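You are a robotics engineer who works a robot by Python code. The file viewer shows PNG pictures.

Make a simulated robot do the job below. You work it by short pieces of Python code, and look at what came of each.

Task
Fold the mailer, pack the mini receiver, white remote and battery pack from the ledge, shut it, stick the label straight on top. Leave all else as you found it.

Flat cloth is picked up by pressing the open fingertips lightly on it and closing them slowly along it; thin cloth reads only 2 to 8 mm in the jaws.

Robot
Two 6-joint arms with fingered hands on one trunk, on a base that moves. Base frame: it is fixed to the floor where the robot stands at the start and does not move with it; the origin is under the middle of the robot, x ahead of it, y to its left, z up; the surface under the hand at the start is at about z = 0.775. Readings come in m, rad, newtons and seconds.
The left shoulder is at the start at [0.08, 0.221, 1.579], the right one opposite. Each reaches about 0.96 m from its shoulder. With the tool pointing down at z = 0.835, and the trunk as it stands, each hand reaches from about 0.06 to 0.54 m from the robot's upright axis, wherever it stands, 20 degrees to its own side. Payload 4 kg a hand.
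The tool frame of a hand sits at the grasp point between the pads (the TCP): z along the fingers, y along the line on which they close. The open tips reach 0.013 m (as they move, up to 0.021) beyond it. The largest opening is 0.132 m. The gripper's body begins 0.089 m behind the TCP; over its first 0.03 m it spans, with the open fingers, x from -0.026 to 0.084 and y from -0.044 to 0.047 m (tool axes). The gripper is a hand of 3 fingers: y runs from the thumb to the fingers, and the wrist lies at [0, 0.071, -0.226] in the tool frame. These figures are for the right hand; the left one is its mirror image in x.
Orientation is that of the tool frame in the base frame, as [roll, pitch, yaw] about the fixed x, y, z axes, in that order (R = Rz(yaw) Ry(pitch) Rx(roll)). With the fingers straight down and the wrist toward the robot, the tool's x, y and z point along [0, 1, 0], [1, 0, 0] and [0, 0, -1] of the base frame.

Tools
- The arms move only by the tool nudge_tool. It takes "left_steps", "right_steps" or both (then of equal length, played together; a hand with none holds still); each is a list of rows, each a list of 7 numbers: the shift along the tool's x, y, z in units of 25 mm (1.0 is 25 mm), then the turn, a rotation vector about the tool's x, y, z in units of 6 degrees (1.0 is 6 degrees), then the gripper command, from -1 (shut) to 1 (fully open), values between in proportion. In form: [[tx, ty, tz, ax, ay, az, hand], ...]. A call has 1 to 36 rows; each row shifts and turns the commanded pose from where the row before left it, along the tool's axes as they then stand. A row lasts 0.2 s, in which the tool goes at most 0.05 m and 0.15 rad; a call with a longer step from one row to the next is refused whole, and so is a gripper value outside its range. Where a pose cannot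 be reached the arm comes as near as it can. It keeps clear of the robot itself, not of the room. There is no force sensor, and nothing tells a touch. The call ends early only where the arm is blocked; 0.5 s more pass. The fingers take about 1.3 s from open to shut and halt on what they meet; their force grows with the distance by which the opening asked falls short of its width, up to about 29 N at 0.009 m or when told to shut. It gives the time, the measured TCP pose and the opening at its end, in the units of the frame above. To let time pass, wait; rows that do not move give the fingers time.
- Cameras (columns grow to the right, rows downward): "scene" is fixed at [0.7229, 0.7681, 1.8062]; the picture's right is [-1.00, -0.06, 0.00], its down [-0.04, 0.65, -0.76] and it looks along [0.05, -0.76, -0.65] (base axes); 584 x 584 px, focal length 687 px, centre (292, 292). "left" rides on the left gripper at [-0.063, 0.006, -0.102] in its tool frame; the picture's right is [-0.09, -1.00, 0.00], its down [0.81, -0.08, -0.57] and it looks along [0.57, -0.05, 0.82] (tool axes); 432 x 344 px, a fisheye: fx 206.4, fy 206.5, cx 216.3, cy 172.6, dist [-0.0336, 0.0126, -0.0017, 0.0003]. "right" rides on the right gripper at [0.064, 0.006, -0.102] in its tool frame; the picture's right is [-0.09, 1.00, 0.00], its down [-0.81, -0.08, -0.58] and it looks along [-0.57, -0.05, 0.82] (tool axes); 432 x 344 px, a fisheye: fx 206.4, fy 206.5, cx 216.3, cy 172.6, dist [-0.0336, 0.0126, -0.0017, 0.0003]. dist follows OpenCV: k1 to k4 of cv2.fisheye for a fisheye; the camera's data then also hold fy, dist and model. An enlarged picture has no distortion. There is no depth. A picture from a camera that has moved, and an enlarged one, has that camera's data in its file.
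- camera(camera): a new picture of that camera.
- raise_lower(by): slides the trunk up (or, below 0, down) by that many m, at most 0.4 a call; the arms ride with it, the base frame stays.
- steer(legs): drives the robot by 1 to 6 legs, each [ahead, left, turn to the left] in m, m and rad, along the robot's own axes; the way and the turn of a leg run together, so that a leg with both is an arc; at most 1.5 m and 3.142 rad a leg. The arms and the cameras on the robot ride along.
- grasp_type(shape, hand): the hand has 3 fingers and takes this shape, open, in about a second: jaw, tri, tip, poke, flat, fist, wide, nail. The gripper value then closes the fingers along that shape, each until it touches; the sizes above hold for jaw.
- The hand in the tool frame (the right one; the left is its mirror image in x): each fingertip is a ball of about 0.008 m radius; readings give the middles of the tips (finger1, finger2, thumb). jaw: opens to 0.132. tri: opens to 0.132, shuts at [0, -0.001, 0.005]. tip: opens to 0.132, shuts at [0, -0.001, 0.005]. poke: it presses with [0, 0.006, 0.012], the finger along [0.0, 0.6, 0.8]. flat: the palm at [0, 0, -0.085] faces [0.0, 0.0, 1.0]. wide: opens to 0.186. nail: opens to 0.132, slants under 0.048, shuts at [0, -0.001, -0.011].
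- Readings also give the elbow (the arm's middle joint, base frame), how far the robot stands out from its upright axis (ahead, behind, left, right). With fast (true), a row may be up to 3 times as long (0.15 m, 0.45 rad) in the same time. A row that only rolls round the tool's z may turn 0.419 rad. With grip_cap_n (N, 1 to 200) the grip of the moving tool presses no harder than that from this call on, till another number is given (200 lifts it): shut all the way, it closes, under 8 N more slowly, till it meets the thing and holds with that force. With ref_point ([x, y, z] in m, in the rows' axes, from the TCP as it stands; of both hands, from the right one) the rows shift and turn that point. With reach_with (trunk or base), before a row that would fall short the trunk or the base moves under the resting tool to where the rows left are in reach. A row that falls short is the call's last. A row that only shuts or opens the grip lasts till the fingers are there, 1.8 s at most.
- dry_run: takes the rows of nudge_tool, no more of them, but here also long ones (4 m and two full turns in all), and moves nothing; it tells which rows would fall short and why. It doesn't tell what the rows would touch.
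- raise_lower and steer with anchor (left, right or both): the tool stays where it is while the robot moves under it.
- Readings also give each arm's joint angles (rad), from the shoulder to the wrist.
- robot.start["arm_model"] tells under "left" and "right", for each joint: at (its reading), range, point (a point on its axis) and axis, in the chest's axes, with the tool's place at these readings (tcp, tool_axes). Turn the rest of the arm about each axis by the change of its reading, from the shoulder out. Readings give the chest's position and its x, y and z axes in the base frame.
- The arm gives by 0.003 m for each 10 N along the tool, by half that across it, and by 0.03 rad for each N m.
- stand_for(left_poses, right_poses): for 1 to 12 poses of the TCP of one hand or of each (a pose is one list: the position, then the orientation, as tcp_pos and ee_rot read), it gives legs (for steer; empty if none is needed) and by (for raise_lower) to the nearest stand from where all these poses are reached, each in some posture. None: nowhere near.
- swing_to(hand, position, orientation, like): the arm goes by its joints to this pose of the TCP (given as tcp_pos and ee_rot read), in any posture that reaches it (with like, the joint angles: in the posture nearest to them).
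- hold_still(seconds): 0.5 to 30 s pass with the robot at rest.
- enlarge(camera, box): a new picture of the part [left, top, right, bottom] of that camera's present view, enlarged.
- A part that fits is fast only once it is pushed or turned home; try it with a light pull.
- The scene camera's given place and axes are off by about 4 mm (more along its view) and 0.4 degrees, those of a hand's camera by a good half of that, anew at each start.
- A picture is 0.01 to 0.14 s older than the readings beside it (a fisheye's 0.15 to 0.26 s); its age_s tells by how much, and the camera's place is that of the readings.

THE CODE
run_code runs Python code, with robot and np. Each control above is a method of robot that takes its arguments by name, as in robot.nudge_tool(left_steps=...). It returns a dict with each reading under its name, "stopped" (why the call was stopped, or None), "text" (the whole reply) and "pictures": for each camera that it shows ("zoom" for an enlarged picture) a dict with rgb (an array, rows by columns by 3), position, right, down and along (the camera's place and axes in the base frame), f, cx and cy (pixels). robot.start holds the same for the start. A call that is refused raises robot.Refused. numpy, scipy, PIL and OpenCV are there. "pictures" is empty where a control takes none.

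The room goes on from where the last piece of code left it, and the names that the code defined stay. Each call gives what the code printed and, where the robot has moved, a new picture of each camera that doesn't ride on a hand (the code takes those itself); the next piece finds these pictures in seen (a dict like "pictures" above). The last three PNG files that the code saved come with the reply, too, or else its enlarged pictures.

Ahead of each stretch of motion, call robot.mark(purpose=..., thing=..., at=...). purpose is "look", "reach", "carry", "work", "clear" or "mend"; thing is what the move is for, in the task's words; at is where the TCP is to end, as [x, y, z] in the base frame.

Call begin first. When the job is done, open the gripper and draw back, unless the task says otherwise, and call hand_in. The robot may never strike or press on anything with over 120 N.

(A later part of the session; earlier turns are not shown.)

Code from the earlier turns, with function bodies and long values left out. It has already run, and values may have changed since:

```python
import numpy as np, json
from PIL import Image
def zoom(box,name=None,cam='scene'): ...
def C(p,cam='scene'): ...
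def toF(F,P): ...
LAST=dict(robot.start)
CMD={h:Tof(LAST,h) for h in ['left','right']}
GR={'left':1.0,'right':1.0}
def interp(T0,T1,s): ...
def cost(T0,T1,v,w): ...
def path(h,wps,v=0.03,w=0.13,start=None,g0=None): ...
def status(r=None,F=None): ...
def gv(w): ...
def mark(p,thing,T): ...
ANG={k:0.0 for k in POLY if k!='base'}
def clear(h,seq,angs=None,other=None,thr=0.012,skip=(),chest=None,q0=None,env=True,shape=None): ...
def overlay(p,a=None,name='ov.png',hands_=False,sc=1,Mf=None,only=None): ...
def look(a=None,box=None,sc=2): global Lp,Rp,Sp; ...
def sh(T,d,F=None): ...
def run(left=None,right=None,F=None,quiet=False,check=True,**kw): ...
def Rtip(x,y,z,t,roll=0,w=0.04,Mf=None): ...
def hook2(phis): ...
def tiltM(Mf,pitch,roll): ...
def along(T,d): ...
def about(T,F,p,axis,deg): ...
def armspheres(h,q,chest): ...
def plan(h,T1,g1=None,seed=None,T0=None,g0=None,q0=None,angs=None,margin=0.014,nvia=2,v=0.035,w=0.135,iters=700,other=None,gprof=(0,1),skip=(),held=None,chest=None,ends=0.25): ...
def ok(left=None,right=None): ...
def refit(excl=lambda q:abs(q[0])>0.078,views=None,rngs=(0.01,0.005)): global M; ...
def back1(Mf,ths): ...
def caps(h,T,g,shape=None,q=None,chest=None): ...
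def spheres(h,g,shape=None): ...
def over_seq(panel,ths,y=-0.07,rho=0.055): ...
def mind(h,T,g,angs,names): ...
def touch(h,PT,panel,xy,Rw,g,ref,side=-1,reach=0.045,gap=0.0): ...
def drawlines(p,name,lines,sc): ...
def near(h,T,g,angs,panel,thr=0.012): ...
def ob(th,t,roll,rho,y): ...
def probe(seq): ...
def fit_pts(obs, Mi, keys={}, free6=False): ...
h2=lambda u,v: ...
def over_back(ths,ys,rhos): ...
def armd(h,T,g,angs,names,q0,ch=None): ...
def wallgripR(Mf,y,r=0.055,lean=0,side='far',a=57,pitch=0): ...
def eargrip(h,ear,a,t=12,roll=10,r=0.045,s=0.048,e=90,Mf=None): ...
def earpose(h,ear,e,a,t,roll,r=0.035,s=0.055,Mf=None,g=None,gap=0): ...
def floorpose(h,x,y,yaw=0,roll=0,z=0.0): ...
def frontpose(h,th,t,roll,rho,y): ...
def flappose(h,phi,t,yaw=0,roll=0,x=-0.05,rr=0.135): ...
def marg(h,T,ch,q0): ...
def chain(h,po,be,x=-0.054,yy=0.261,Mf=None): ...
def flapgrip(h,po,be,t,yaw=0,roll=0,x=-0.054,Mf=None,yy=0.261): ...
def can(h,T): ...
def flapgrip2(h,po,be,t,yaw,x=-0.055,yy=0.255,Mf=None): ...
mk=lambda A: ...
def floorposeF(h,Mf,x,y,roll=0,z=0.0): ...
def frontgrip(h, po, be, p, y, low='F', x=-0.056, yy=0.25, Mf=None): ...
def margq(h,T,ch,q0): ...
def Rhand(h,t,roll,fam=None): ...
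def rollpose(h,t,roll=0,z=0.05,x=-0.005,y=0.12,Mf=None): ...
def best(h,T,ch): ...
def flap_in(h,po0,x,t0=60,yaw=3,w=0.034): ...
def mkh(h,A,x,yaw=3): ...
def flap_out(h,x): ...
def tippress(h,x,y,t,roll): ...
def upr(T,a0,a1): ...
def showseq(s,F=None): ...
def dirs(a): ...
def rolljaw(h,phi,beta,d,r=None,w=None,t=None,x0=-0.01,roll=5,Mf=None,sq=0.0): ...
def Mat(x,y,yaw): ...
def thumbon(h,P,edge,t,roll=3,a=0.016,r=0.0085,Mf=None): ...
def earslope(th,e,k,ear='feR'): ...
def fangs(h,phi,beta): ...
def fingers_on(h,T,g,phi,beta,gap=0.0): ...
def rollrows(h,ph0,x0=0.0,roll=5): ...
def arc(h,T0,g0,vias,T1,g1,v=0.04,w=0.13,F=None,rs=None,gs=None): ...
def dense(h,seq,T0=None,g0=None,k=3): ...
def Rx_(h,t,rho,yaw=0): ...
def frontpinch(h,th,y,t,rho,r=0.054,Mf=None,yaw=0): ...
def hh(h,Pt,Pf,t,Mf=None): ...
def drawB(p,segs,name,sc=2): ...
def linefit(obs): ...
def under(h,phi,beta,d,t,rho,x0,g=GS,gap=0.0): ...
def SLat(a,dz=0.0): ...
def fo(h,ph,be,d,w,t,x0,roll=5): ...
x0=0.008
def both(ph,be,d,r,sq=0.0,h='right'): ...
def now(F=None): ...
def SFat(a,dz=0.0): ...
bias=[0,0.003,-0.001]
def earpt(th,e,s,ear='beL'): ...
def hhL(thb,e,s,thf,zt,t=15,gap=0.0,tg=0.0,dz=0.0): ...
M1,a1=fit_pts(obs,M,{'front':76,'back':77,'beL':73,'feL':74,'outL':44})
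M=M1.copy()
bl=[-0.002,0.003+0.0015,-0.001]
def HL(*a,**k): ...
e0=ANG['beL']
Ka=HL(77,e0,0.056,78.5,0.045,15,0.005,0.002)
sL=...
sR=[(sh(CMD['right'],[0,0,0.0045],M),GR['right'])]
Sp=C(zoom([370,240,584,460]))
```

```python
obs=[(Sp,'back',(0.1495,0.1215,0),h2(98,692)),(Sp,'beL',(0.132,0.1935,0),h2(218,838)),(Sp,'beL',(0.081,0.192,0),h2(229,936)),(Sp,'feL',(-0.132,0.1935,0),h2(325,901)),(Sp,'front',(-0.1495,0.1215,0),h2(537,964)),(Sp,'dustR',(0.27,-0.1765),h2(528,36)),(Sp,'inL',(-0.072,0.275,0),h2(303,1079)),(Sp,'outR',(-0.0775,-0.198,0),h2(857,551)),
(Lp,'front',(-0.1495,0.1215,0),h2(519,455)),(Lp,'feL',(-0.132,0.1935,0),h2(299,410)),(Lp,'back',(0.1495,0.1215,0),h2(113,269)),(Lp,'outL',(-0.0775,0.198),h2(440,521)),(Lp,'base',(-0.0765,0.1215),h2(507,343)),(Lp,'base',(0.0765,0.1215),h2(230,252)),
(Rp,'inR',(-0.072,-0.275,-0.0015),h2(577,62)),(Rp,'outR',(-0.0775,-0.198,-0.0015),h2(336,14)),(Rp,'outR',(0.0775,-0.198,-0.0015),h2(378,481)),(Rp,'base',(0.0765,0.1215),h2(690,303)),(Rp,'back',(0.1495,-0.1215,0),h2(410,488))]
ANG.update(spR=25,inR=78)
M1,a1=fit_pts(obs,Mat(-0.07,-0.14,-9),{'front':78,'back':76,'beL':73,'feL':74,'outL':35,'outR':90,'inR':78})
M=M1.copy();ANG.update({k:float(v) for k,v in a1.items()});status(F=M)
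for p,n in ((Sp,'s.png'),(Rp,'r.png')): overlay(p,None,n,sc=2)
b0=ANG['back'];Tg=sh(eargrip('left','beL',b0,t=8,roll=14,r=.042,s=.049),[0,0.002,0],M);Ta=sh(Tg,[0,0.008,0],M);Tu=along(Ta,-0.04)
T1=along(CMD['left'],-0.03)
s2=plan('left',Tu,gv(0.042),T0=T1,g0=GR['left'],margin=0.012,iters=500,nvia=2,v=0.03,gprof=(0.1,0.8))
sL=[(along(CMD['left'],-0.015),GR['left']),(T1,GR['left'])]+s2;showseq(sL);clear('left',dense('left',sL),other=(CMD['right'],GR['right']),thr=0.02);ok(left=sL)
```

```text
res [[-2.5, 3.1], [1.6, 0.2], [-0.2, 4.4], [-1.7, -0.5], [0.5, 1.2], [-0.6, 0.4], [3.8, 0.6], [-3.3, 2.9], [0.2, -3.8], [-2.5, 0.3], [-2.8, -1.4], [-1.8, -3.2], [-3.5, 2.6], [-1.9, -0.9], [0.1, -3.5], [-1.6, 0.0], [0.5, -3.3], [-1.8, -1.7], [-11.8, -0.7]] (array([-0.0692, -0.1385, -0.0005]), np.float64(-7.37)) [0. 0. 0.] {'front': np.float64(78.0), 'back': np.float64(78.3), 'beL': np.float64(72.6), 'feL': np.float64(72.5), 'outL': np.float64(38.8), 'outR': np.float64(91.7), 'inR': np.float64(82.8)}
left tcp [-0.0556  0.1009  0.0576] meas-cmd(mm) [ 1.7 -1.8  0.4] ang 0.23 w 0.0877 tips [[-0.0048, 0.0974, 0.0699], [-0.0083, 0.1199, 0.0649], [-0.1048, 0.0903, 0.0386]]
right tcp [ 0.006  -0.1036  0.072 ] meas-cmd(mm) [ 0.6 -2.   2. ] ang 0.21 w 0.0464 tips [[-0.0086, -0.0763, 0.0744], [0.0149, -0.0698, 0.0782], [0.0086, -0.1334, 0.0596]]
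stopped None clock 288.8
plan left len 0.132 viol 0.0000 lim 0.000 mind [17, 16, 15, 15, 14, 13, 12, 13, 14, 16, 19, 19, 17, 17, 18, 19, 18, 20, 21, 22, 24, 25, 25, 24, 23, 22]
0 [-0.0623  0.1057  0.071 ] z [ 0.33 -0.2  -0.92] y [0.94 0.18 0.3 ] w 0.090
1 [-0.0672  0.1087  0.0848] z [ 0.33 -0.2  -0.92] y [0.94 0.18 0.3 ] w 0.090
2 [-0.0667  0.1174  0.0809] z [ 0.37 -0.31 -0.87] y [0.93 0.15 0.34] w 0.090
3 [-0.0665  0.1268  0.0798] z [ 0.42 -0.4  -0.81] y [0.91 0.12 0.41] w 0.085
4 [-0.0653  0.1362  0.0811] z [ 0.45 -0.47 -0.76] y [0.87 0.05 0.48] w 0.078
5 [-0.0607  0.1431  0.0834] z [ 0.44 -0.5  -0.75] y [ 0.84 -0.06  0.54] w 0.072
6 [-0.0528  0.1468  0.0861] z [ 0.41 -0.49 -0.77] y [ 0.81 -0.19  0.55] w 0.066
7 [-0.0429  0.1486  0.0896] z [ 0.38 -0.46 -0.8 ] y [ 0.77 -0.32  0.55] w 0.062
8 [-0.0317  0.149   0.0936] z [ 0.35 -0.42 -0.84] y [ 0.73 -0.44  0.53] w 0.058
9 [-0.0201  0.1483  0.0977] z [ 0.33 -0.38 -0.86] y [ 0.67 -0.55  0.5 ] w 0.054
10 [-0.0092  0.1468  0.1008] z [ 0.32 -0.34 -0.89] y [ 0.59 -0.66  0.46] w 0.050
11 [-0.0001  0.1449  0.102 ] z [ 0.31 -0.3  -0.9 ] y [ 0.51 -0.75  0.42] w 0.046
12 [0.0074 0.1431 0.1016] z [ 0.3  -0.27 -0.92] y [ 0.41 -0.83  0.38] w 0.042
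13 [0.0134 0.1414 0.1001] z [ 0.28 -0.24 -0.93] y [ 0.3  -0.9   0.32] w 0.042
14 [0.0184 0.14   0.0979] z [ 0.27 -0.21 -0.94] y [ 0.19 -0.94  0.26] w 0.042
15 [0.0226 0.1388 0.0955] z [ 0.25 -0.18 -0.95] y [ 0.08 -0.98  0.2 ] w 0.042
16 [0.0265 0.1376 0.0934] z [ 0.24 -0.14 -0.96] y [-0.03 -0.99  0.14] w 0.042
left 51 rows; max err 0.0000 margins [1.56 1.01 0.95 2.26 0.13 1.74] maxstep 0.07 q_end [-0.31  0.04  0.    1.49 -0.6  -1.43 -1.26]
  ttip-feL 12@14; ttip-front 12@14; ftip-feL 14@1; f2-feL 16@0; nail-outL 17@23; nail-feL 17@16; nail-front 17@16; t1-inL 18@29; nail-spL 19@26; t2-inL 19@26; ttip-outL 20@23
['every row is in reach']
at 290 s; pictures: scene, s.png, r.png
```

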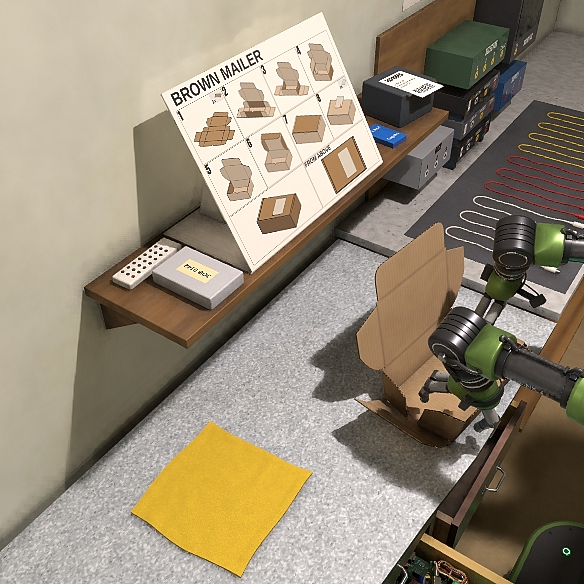

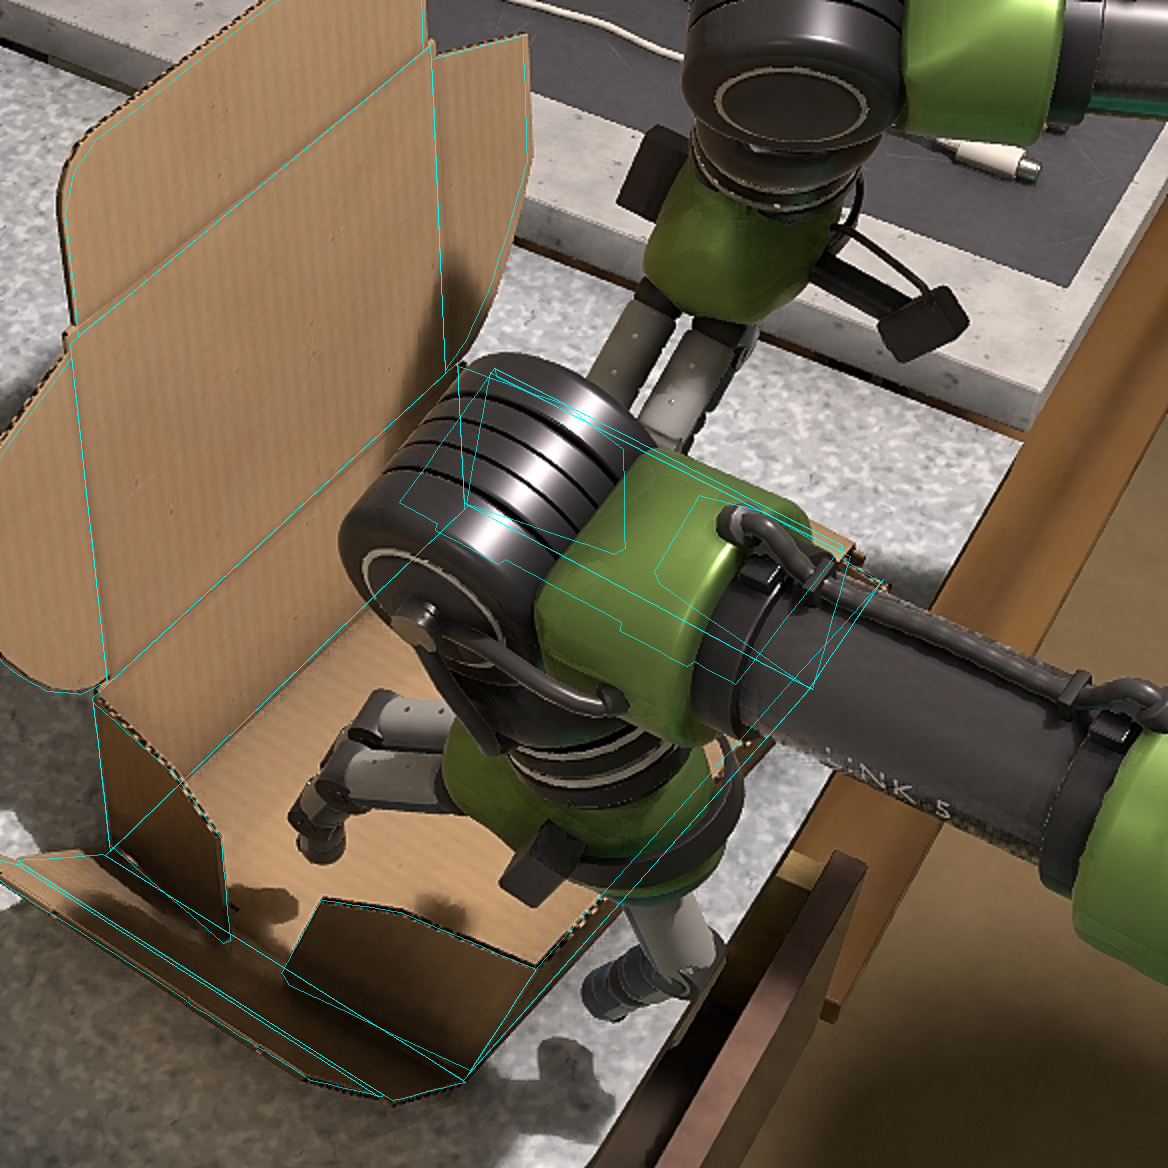

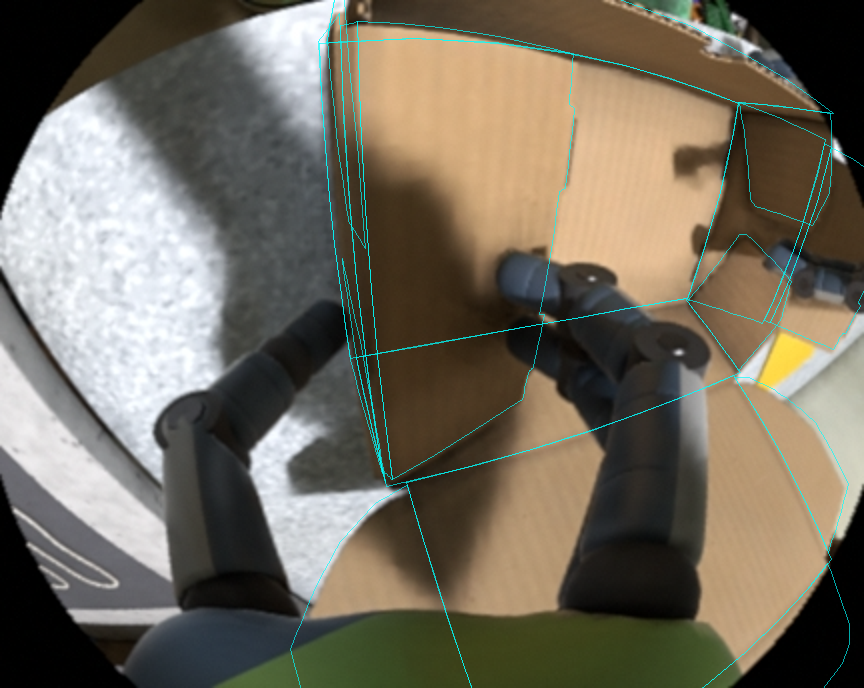

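```python
import inspect
look(ANG)
status(F=M)
print([toF(M,T[:3,3]).round(3).tolist() for T,g in sL])
print(toF(M,Ta[:3,3]),toF(M,Tg[:3,3]),toF(M,Tu[:3,3]))
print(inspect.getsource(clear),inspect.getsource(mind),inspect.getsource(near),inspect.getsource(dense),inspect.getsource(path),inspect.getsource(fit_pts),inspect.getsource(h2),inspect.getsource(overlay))
```

```text
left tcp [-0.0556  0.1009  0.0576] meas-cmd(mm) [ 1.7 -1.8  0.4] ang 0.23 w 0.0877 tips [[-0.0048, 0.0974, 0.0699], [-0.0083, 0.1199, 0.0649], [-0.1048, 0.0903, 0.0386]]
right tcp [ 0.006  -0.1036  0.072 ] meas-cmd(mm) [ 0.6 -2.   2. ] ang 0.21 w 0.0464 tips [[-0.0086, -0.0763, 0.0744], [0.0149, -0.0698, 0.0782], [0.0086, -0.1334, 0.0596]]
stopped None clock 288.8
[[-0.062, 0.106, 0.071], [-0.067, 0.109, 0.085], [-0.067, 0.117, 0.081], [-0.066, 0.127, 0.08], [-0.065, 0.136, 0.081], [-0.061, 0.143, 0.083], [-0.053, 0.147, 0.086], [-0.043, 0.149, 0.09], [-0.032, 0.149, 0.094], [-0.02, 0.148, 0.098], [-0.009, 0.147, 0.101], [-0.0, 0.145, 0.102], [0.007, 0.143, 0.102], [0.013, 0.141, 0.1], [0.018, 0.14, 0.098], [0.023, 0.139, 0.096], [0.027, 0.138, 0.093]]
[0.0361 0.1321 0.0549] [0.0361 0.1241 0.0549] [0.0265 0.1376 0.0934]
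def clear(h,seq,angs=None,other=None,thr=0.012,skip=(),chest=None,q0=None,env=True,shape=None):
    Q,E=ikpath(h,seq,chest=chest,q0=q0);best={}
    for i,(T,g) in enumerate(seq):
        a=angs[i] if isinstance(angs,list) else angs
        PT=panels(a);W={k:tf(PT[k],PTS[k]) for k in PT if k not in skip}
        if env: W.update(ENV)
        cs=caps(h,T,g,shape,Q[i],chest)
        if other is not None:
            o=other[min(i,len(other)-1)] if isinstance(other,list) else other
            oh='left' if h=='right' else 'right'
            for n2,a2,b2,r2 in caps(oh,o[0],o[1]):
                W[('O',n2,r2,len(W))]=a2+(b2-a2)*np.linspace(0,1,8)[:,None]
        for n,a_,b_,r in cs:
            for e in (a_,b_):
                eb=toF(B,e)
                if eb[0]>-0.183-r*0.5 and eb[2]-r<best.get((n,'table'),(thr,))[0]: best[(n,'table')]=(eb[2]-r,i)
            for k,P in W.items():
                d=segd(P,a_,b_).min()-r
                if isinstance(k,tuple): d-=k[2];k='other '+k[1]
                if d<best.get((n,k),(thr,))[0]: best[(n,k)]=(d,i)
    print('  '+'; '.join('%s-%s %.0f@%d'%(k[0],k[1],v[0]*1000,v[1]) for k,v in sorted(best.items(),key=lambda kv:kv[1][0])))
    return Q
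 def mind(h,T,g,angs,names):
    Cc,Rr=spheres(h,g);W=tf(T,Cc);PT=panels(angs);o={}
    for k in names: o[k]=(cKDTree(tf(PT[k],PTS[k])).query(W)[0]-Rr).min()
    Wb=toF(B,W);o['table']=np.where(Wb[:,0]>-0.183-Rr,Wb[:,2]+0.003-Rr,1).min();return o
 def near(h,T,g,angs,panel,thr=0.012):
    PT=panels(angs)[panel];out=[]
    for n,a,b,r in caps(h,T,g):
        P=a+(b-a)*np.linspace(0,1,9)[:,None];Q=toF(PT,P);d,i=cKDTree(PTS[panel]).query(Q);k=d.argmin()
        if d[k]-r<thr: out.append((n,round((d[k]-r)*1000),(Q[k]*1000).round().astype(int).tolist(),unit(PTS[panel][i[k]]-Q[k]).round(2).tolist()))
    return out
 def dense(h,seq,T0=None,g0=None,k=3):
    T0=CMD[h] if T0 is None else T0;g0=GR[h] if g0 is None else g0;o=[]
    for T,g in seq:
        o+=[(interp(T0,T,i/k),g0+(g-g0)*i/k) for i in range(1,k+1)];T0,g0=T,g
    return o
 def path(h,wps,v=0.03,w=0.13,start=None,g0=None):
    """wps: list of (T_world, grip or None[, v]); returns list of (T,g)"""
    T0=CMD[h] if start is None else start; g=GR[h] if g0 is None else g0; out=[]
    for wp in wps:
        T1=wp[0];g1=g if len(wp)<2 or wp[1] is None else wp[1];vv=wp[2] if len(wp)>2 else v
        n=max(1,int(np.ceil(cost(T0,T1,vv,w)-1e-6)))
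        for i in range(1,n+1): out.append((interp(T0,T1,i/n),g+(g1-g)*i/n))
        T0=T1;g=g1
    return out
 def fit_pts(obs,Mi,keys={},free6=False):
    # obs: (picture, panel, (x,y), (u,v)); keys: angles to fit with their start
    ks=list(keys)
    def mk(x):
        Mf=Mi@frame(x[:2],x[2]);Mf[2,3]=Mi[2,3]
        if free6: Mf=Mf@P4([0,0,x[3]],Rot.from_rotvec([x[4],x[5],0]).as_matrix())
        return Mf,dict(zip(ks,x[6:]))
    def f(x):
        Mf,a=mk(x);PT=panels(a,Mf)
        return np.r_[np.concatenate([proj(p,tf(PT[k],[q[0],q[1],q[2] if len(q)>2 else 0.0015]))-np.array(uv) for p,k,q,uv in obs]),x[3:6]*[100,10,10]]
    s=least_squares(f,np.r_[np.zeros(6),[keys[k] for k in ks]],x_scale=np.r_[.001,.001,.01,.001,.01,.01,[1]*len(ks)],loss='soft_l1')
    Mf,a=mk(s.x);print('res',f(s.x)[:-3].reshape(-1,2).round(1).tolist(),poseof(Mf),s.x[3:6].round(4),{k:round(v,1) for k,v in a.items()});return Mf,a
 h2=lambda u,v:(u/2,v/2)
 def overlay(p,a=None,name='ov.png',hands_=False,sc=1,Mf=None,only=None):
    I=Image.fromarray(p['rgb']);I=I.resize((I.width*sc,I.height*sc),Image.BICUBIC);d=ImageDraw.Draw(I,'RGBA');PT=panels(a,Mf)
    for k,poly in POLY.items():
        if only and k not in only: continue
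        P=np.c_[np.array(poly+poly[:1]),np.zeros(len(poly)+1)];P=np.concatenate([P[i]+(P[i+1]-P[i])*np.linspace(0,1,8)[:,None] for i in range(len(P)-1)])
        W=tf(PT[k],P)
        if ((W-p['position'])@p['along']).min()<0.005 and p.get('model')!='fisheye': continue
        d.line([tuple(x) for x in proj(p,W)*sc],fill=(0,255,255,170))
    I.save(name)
at 290 s; pictures: s.png, l.png, r.png
```

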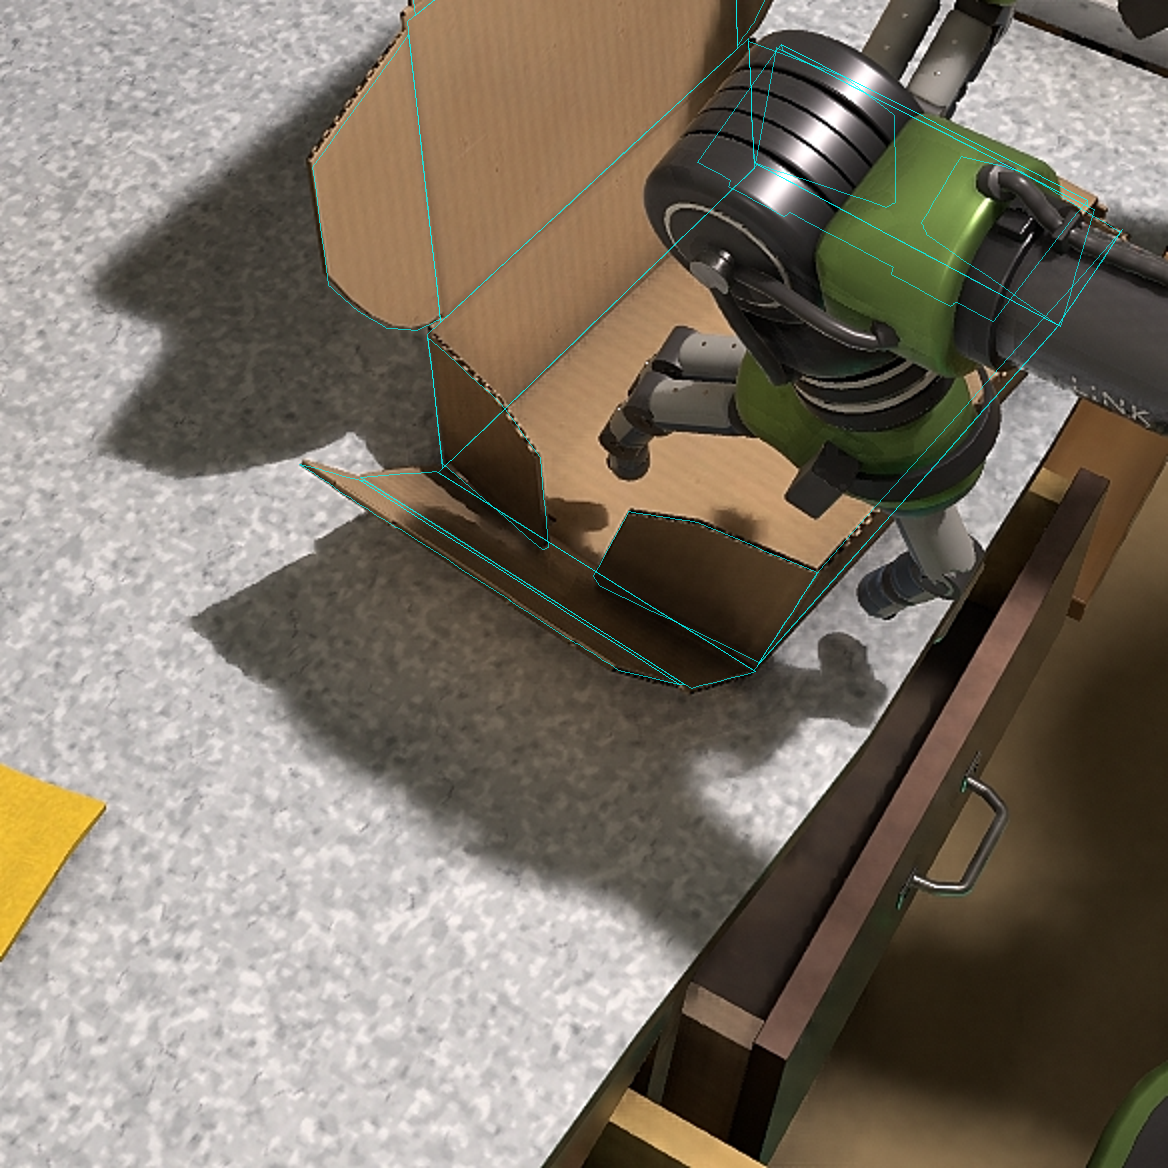

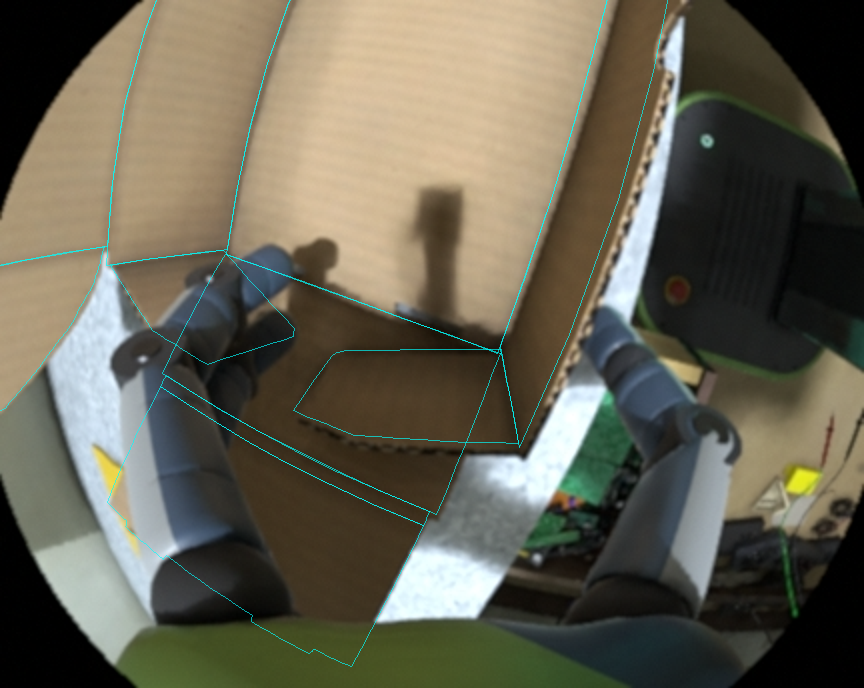

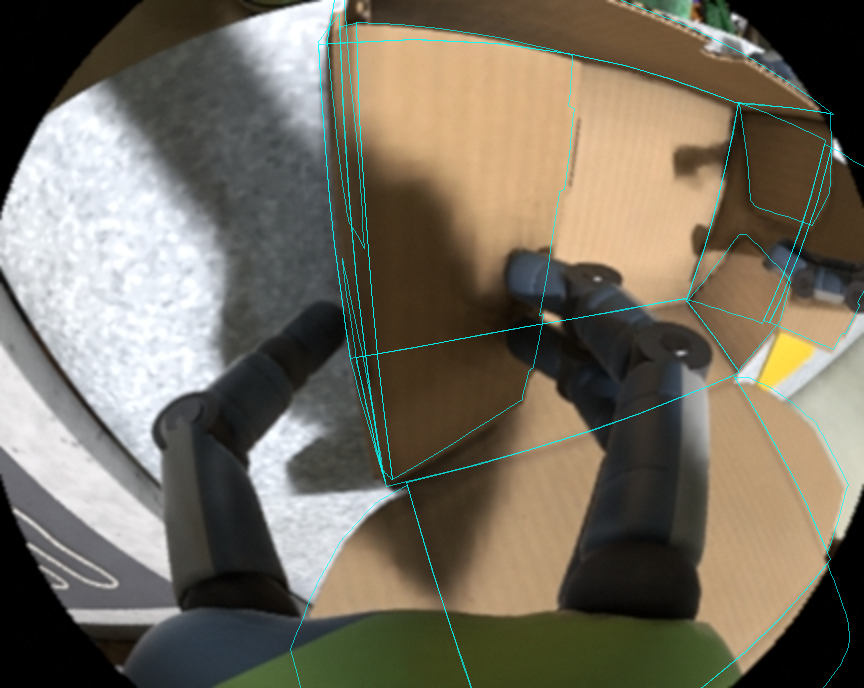

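```python
clear('left',dense('left',sL),ANG,other=(CMD['right'],GR['right']))
mark('reach','mailer back ear (left)',Tg)
run(left=sL,F=M)
look(ANG)
```

```text
left 51 rows; max err 0.0000 margins [1.56 1.01 0.95 2.26 0.13 1.74] maxstep 0.07 q_end [-0.31  0.04  0.    1.49 -0.6  -1.43 -1.26]
  
left tcp [0.0276 0.1346 0.0952] meas-cmd(mm) [ 1.1 -3.   1.8] ang 0.32 w 0.0414 tips [[0.0164, 0.1053, 0.0912], [0.0396, 0.1055, 0.0969], [0.0297, 0.164, 0.087]]
right tcp [ 0.0057 -0.1035  0.0718] meas-cmd(mm) [ 0.3 -1.8  1.8] ang 0.21 w 0.0503 tips [[-0.009, -0.0712, 0.0754], [0.0146, -0.0697, 0.078], [0.0097, -0.1347, 0.0591]]
stopped None clock 294.4
chest tilt [-0.0018 -0.0001]
at 294 s; pictures: scene, s.png, l.png, r.png
```

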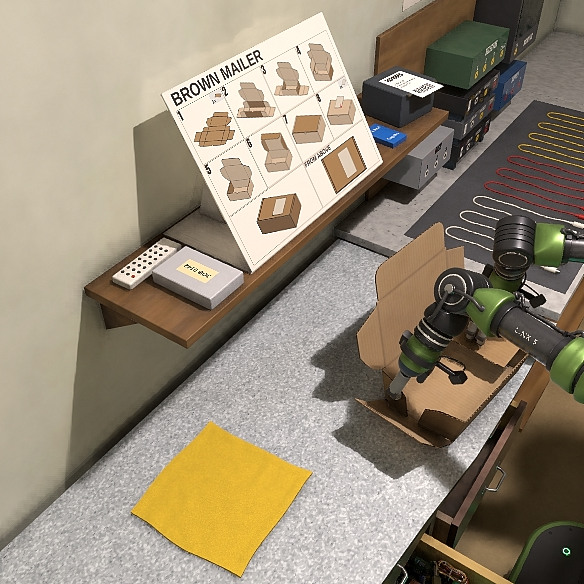

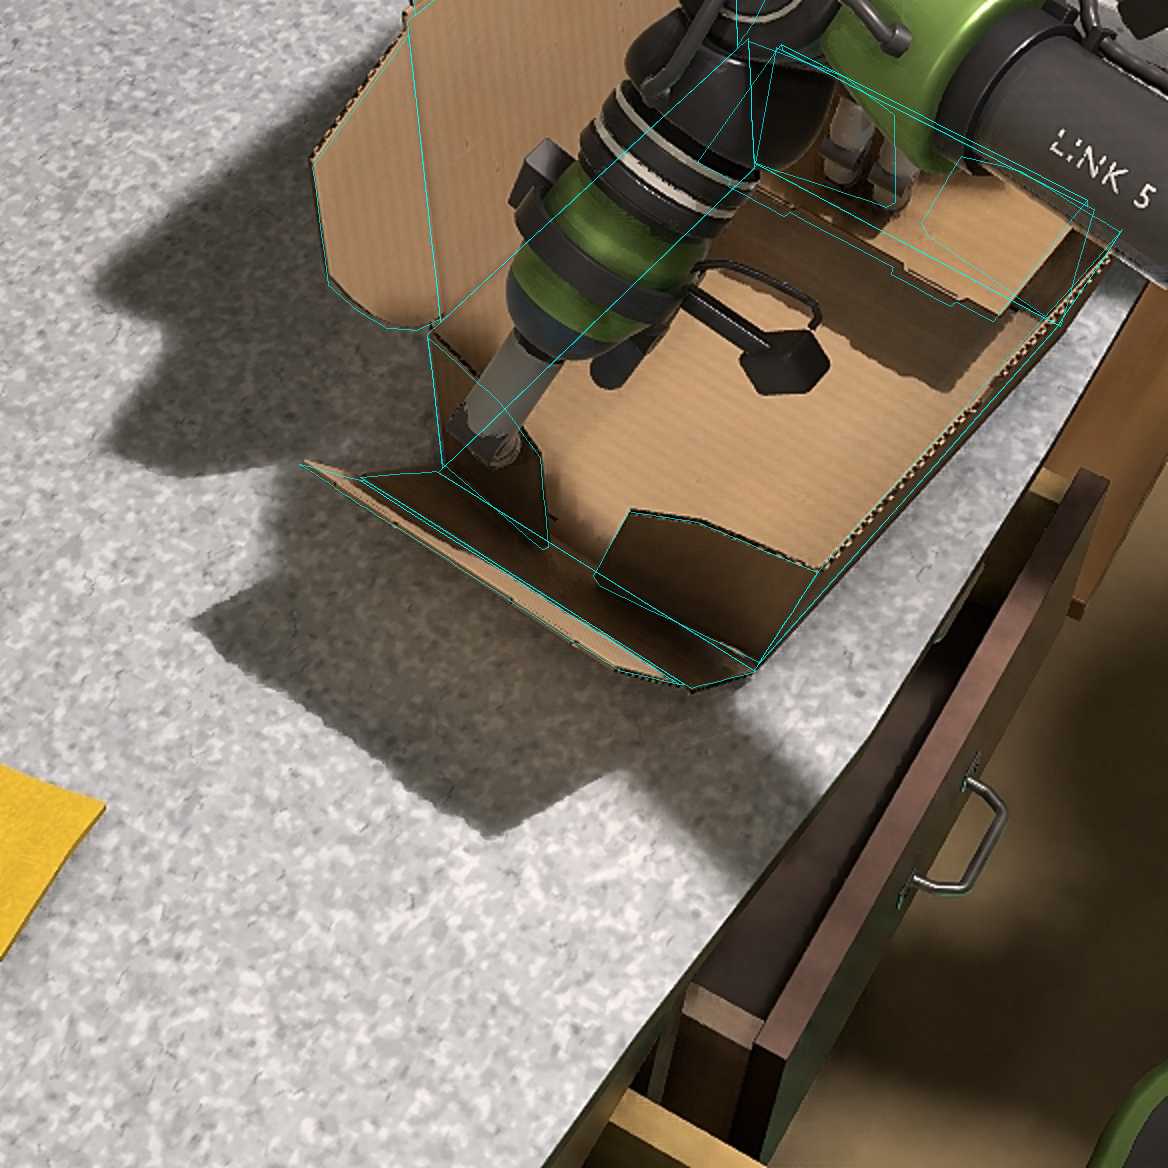

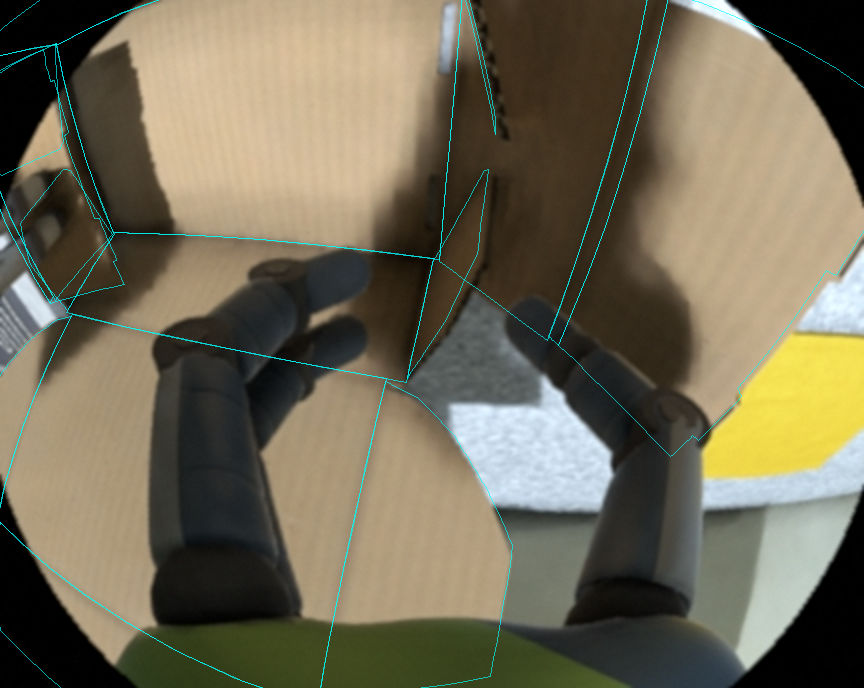

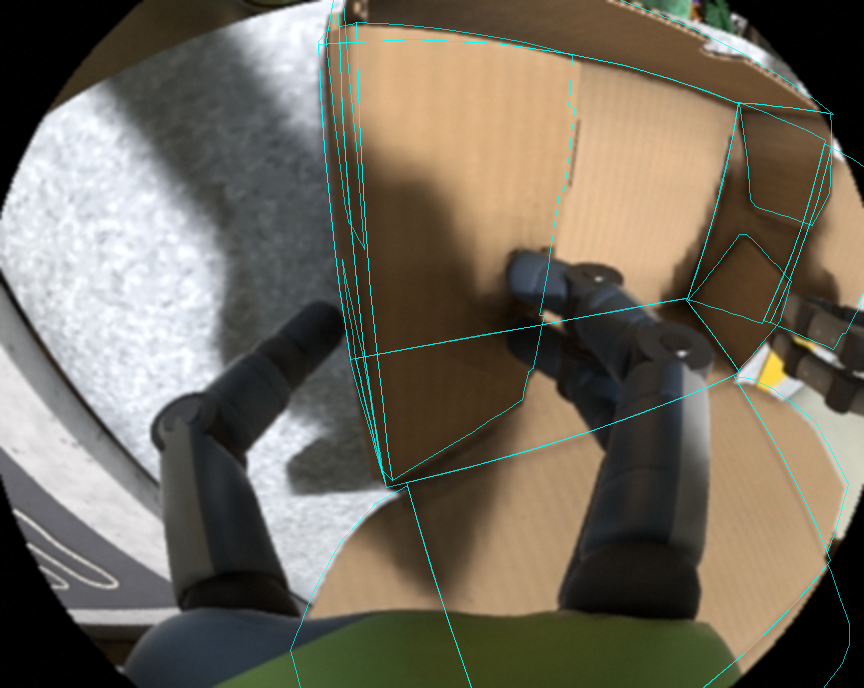

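```python
s1=path('left',[(Ta,gv(0.038),0.016),(Tg,gv(0.012),0.004)])
clear('left',s1,ANG,other=(CMD['right'],GR['right']))
s1+= [(Tg,-1)]
run(left=s1,F=M,grip_cap_n=18)
Tg_up=upr(Tg,78.3,89.5)
s2=[(sh(upr(Tg,78.3,a),[0,0,-0.003*min(1,(a-78.3)/6)],M),-1) for a in np.linspace(78.3,89.5,5)[1:]]
A2=dict(ANG,back=89.5,beL=90)
clear('left',s2,A2,other=(CMD['right'],GR['right']),skip=('beL',))
print(toF(M,s2[-1][0][:3,3]))
look(dict(ANG,beL=90))
```

```text
left 5 rows; max err 0.0000 margins [1.53 1.21 1.08 2.25 0.61 1.77] maxstep 0.06 q_end [-0.34  0.1   0.    1.3  -0.61 -1.34 -1.16]
  ttip-beL -5@4; nail-beL 3@4; nail-outL 3@2; t2-beL 5@4; ttip-outL 7@2; t2-inL 9@2; t2-spL 9@2; ttip-spL 10@2; t1-inL 10@2; t2-outL 10@2; ttip-inL 11@2
left tcp [0.0378 0.1203 0.0558] meas-cmd(mm) [ 1.7 -3.8  0.9] ang 0.26 w 0.0123 tips [[0.0265, 0.1119, 0.0506], [0.0495, 0.1116, 0.0576], [0.0375, 0.1271, 0.0545]]
right tcp [ 0.0057 -0.1036  0.0717] meas-cmd(mm) [ 0.3 -2.   1.7] ang 0.35 w 0.0506 tips [[-0.0091, -0.0714, 0.0753], [0.0145, -0.0698, 0.0778], [0.0098, -0.1348, 0.0591]]
stopped None clock 296.6
chest tilt [-0.0019  0.    ]
left 4 rows; max err 0.0000 margins [1.5  1.13 1.1  2.15 0.71 1.88] maxstep 0.05 q_end [-0.37 -0.02  0.    1.36 -0.71 -1.17 -0.96]
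  
[0.0262 0.1241 0.043 ]
at 297 s; pictures: scene, s.png, l.png, r.png
```

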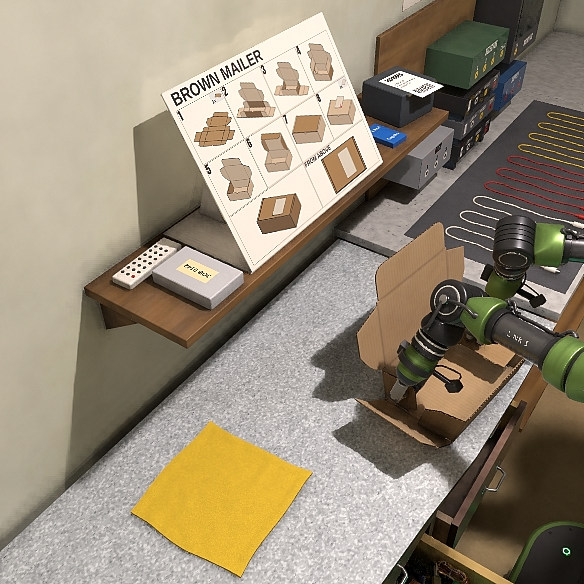

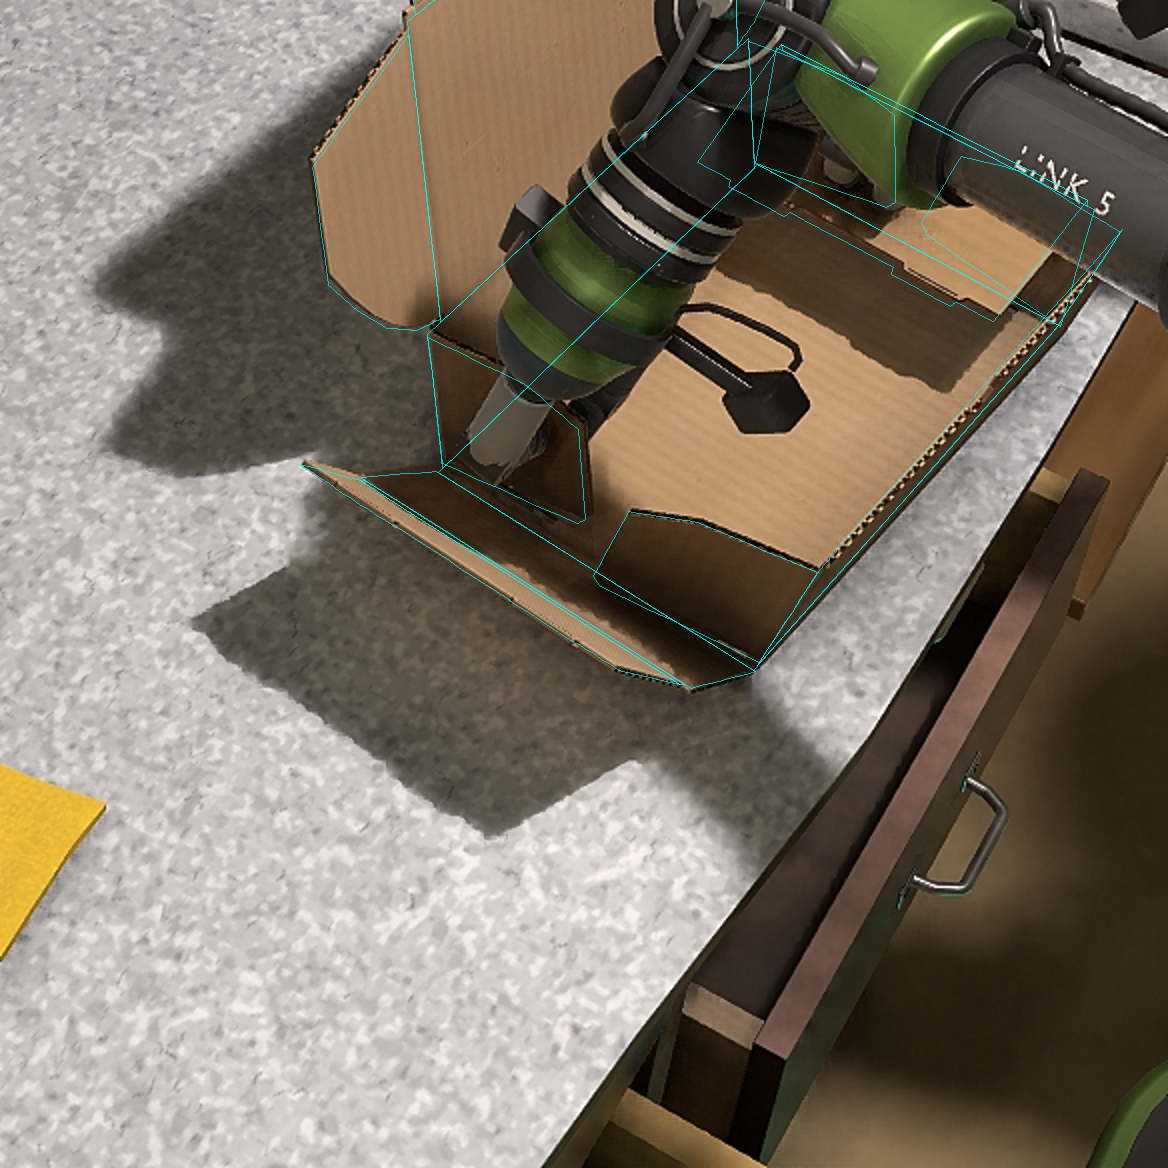

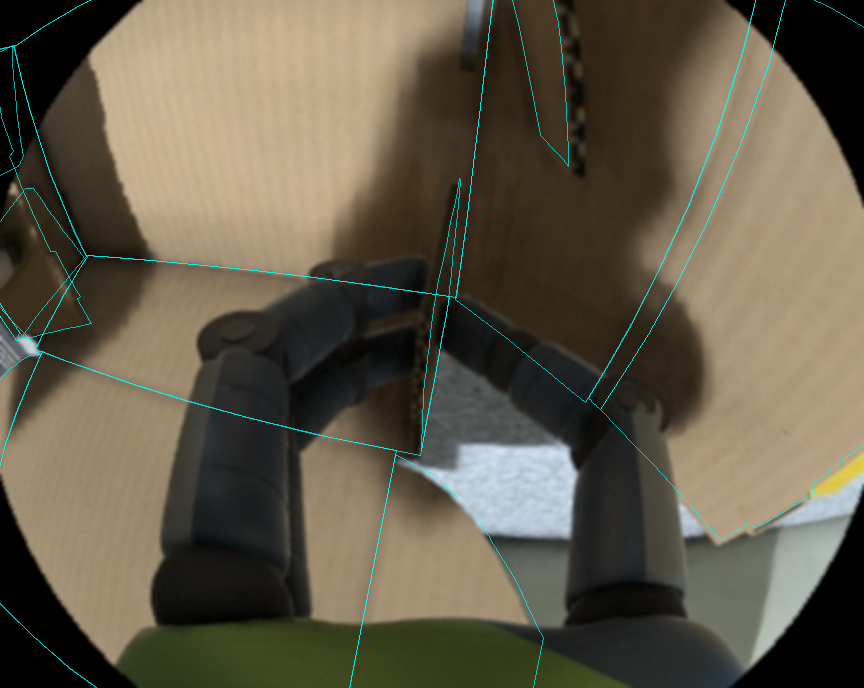

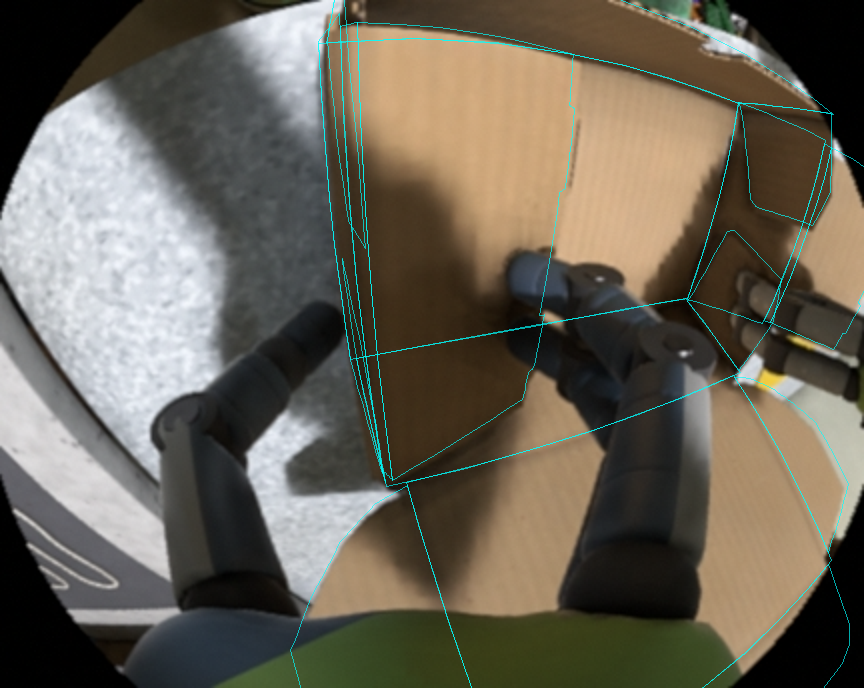

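```python
print(x0,bias)
Tr,gr=both(90,92,.051,.055)
print(toF(M,Tr[:3,3]),gr,GR['right'],toF(M,CMD['right'][:3,3]),cost(CMD['right'],Tr,0.03,0.13))
sR=[(interp(CMD['right'],Tr,i/4),GR['right']+(gr-GR['right'])*i/4) for i in range(1,5)]
s2=[(sh(upr(Tg,78.3,a),[0,0.002*min(1,(a-78.3)/6),-0.003*min(1,(a-78.3)/6)],M),-1) for a in np.linspace(78.3,89.5,5)[1:]]
A2=dict(ANG,back=89.5,beL=90,**fangs('right',90,92))
clear('right',sR[-1:],A2,other=s2[-1])
print(ok(s2,sR))
```

```text
0.008 [0, 0.003, -0.001]
[ 0.0089 -0.0997  0.0742] -0.16926217141860112 -0.23589905426896918 [ 0.0054 -0.1017  0.07  ] 1.2803683054698987
right 1 rows; max err 0.0000 margins [1.62 1.15 1.07 2.59 0.49 1.83] maxstep 0.00 q_end [-0.25 -0.    0.    1.5  -0.27 -1.51 -1.17]
  ttip-outR -1@0; ftip-inR -0@0; nail-inR -0@0; ttip-beR 1@0; nail-outR 6@0; nail-beR 8@0; ttip-spR 11@0
['every row is in reach']
True
at 297 s; pictures: scene
```

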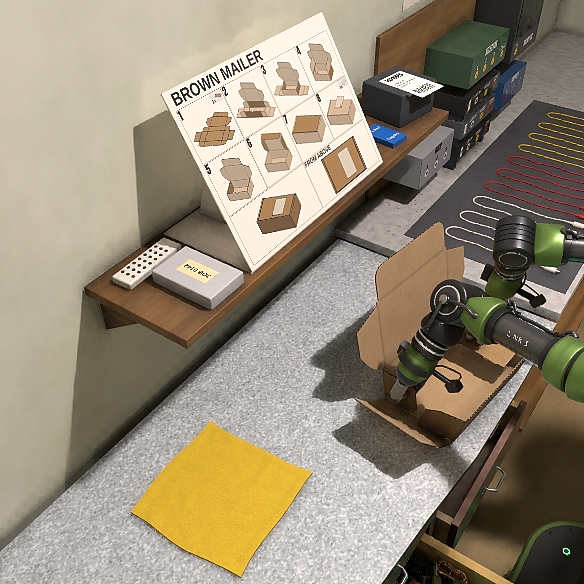

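```python
mark('work','mailer back wall',s2[-1][0])
run(left=s2,right=sR,F=M,grip_cap_n=18)
ANG.update(A2)
look(ANG,[330,230,560,460])
```

```text
left tcp [0.0276 0.123  0.0457] meas-cmd(mm) [ 1.4 -3.   2.7] ang 0.22 w 0.0108 tips [[0.0175, 0.1147, 0.0384], [0.0389, 0.1136, 0.0493], [0.0277, 0.1286, 0.0446]]
right tcp [ 0.0084 -0.1017  0.0764] meas-cmd(mm) [-0.5 -2.   2.2] ang 0.28 w 0.0562 tips [[-0.0047, -0.0662, 0.087], [0.0195, -0.0671, 0.088], [0.0104, -0.134, 0.057]]
stopped None clock 298.1
chest tilt [-0.001   0.0002]
at 298 s; pictures: scene, s.png, l.png, r.png
```

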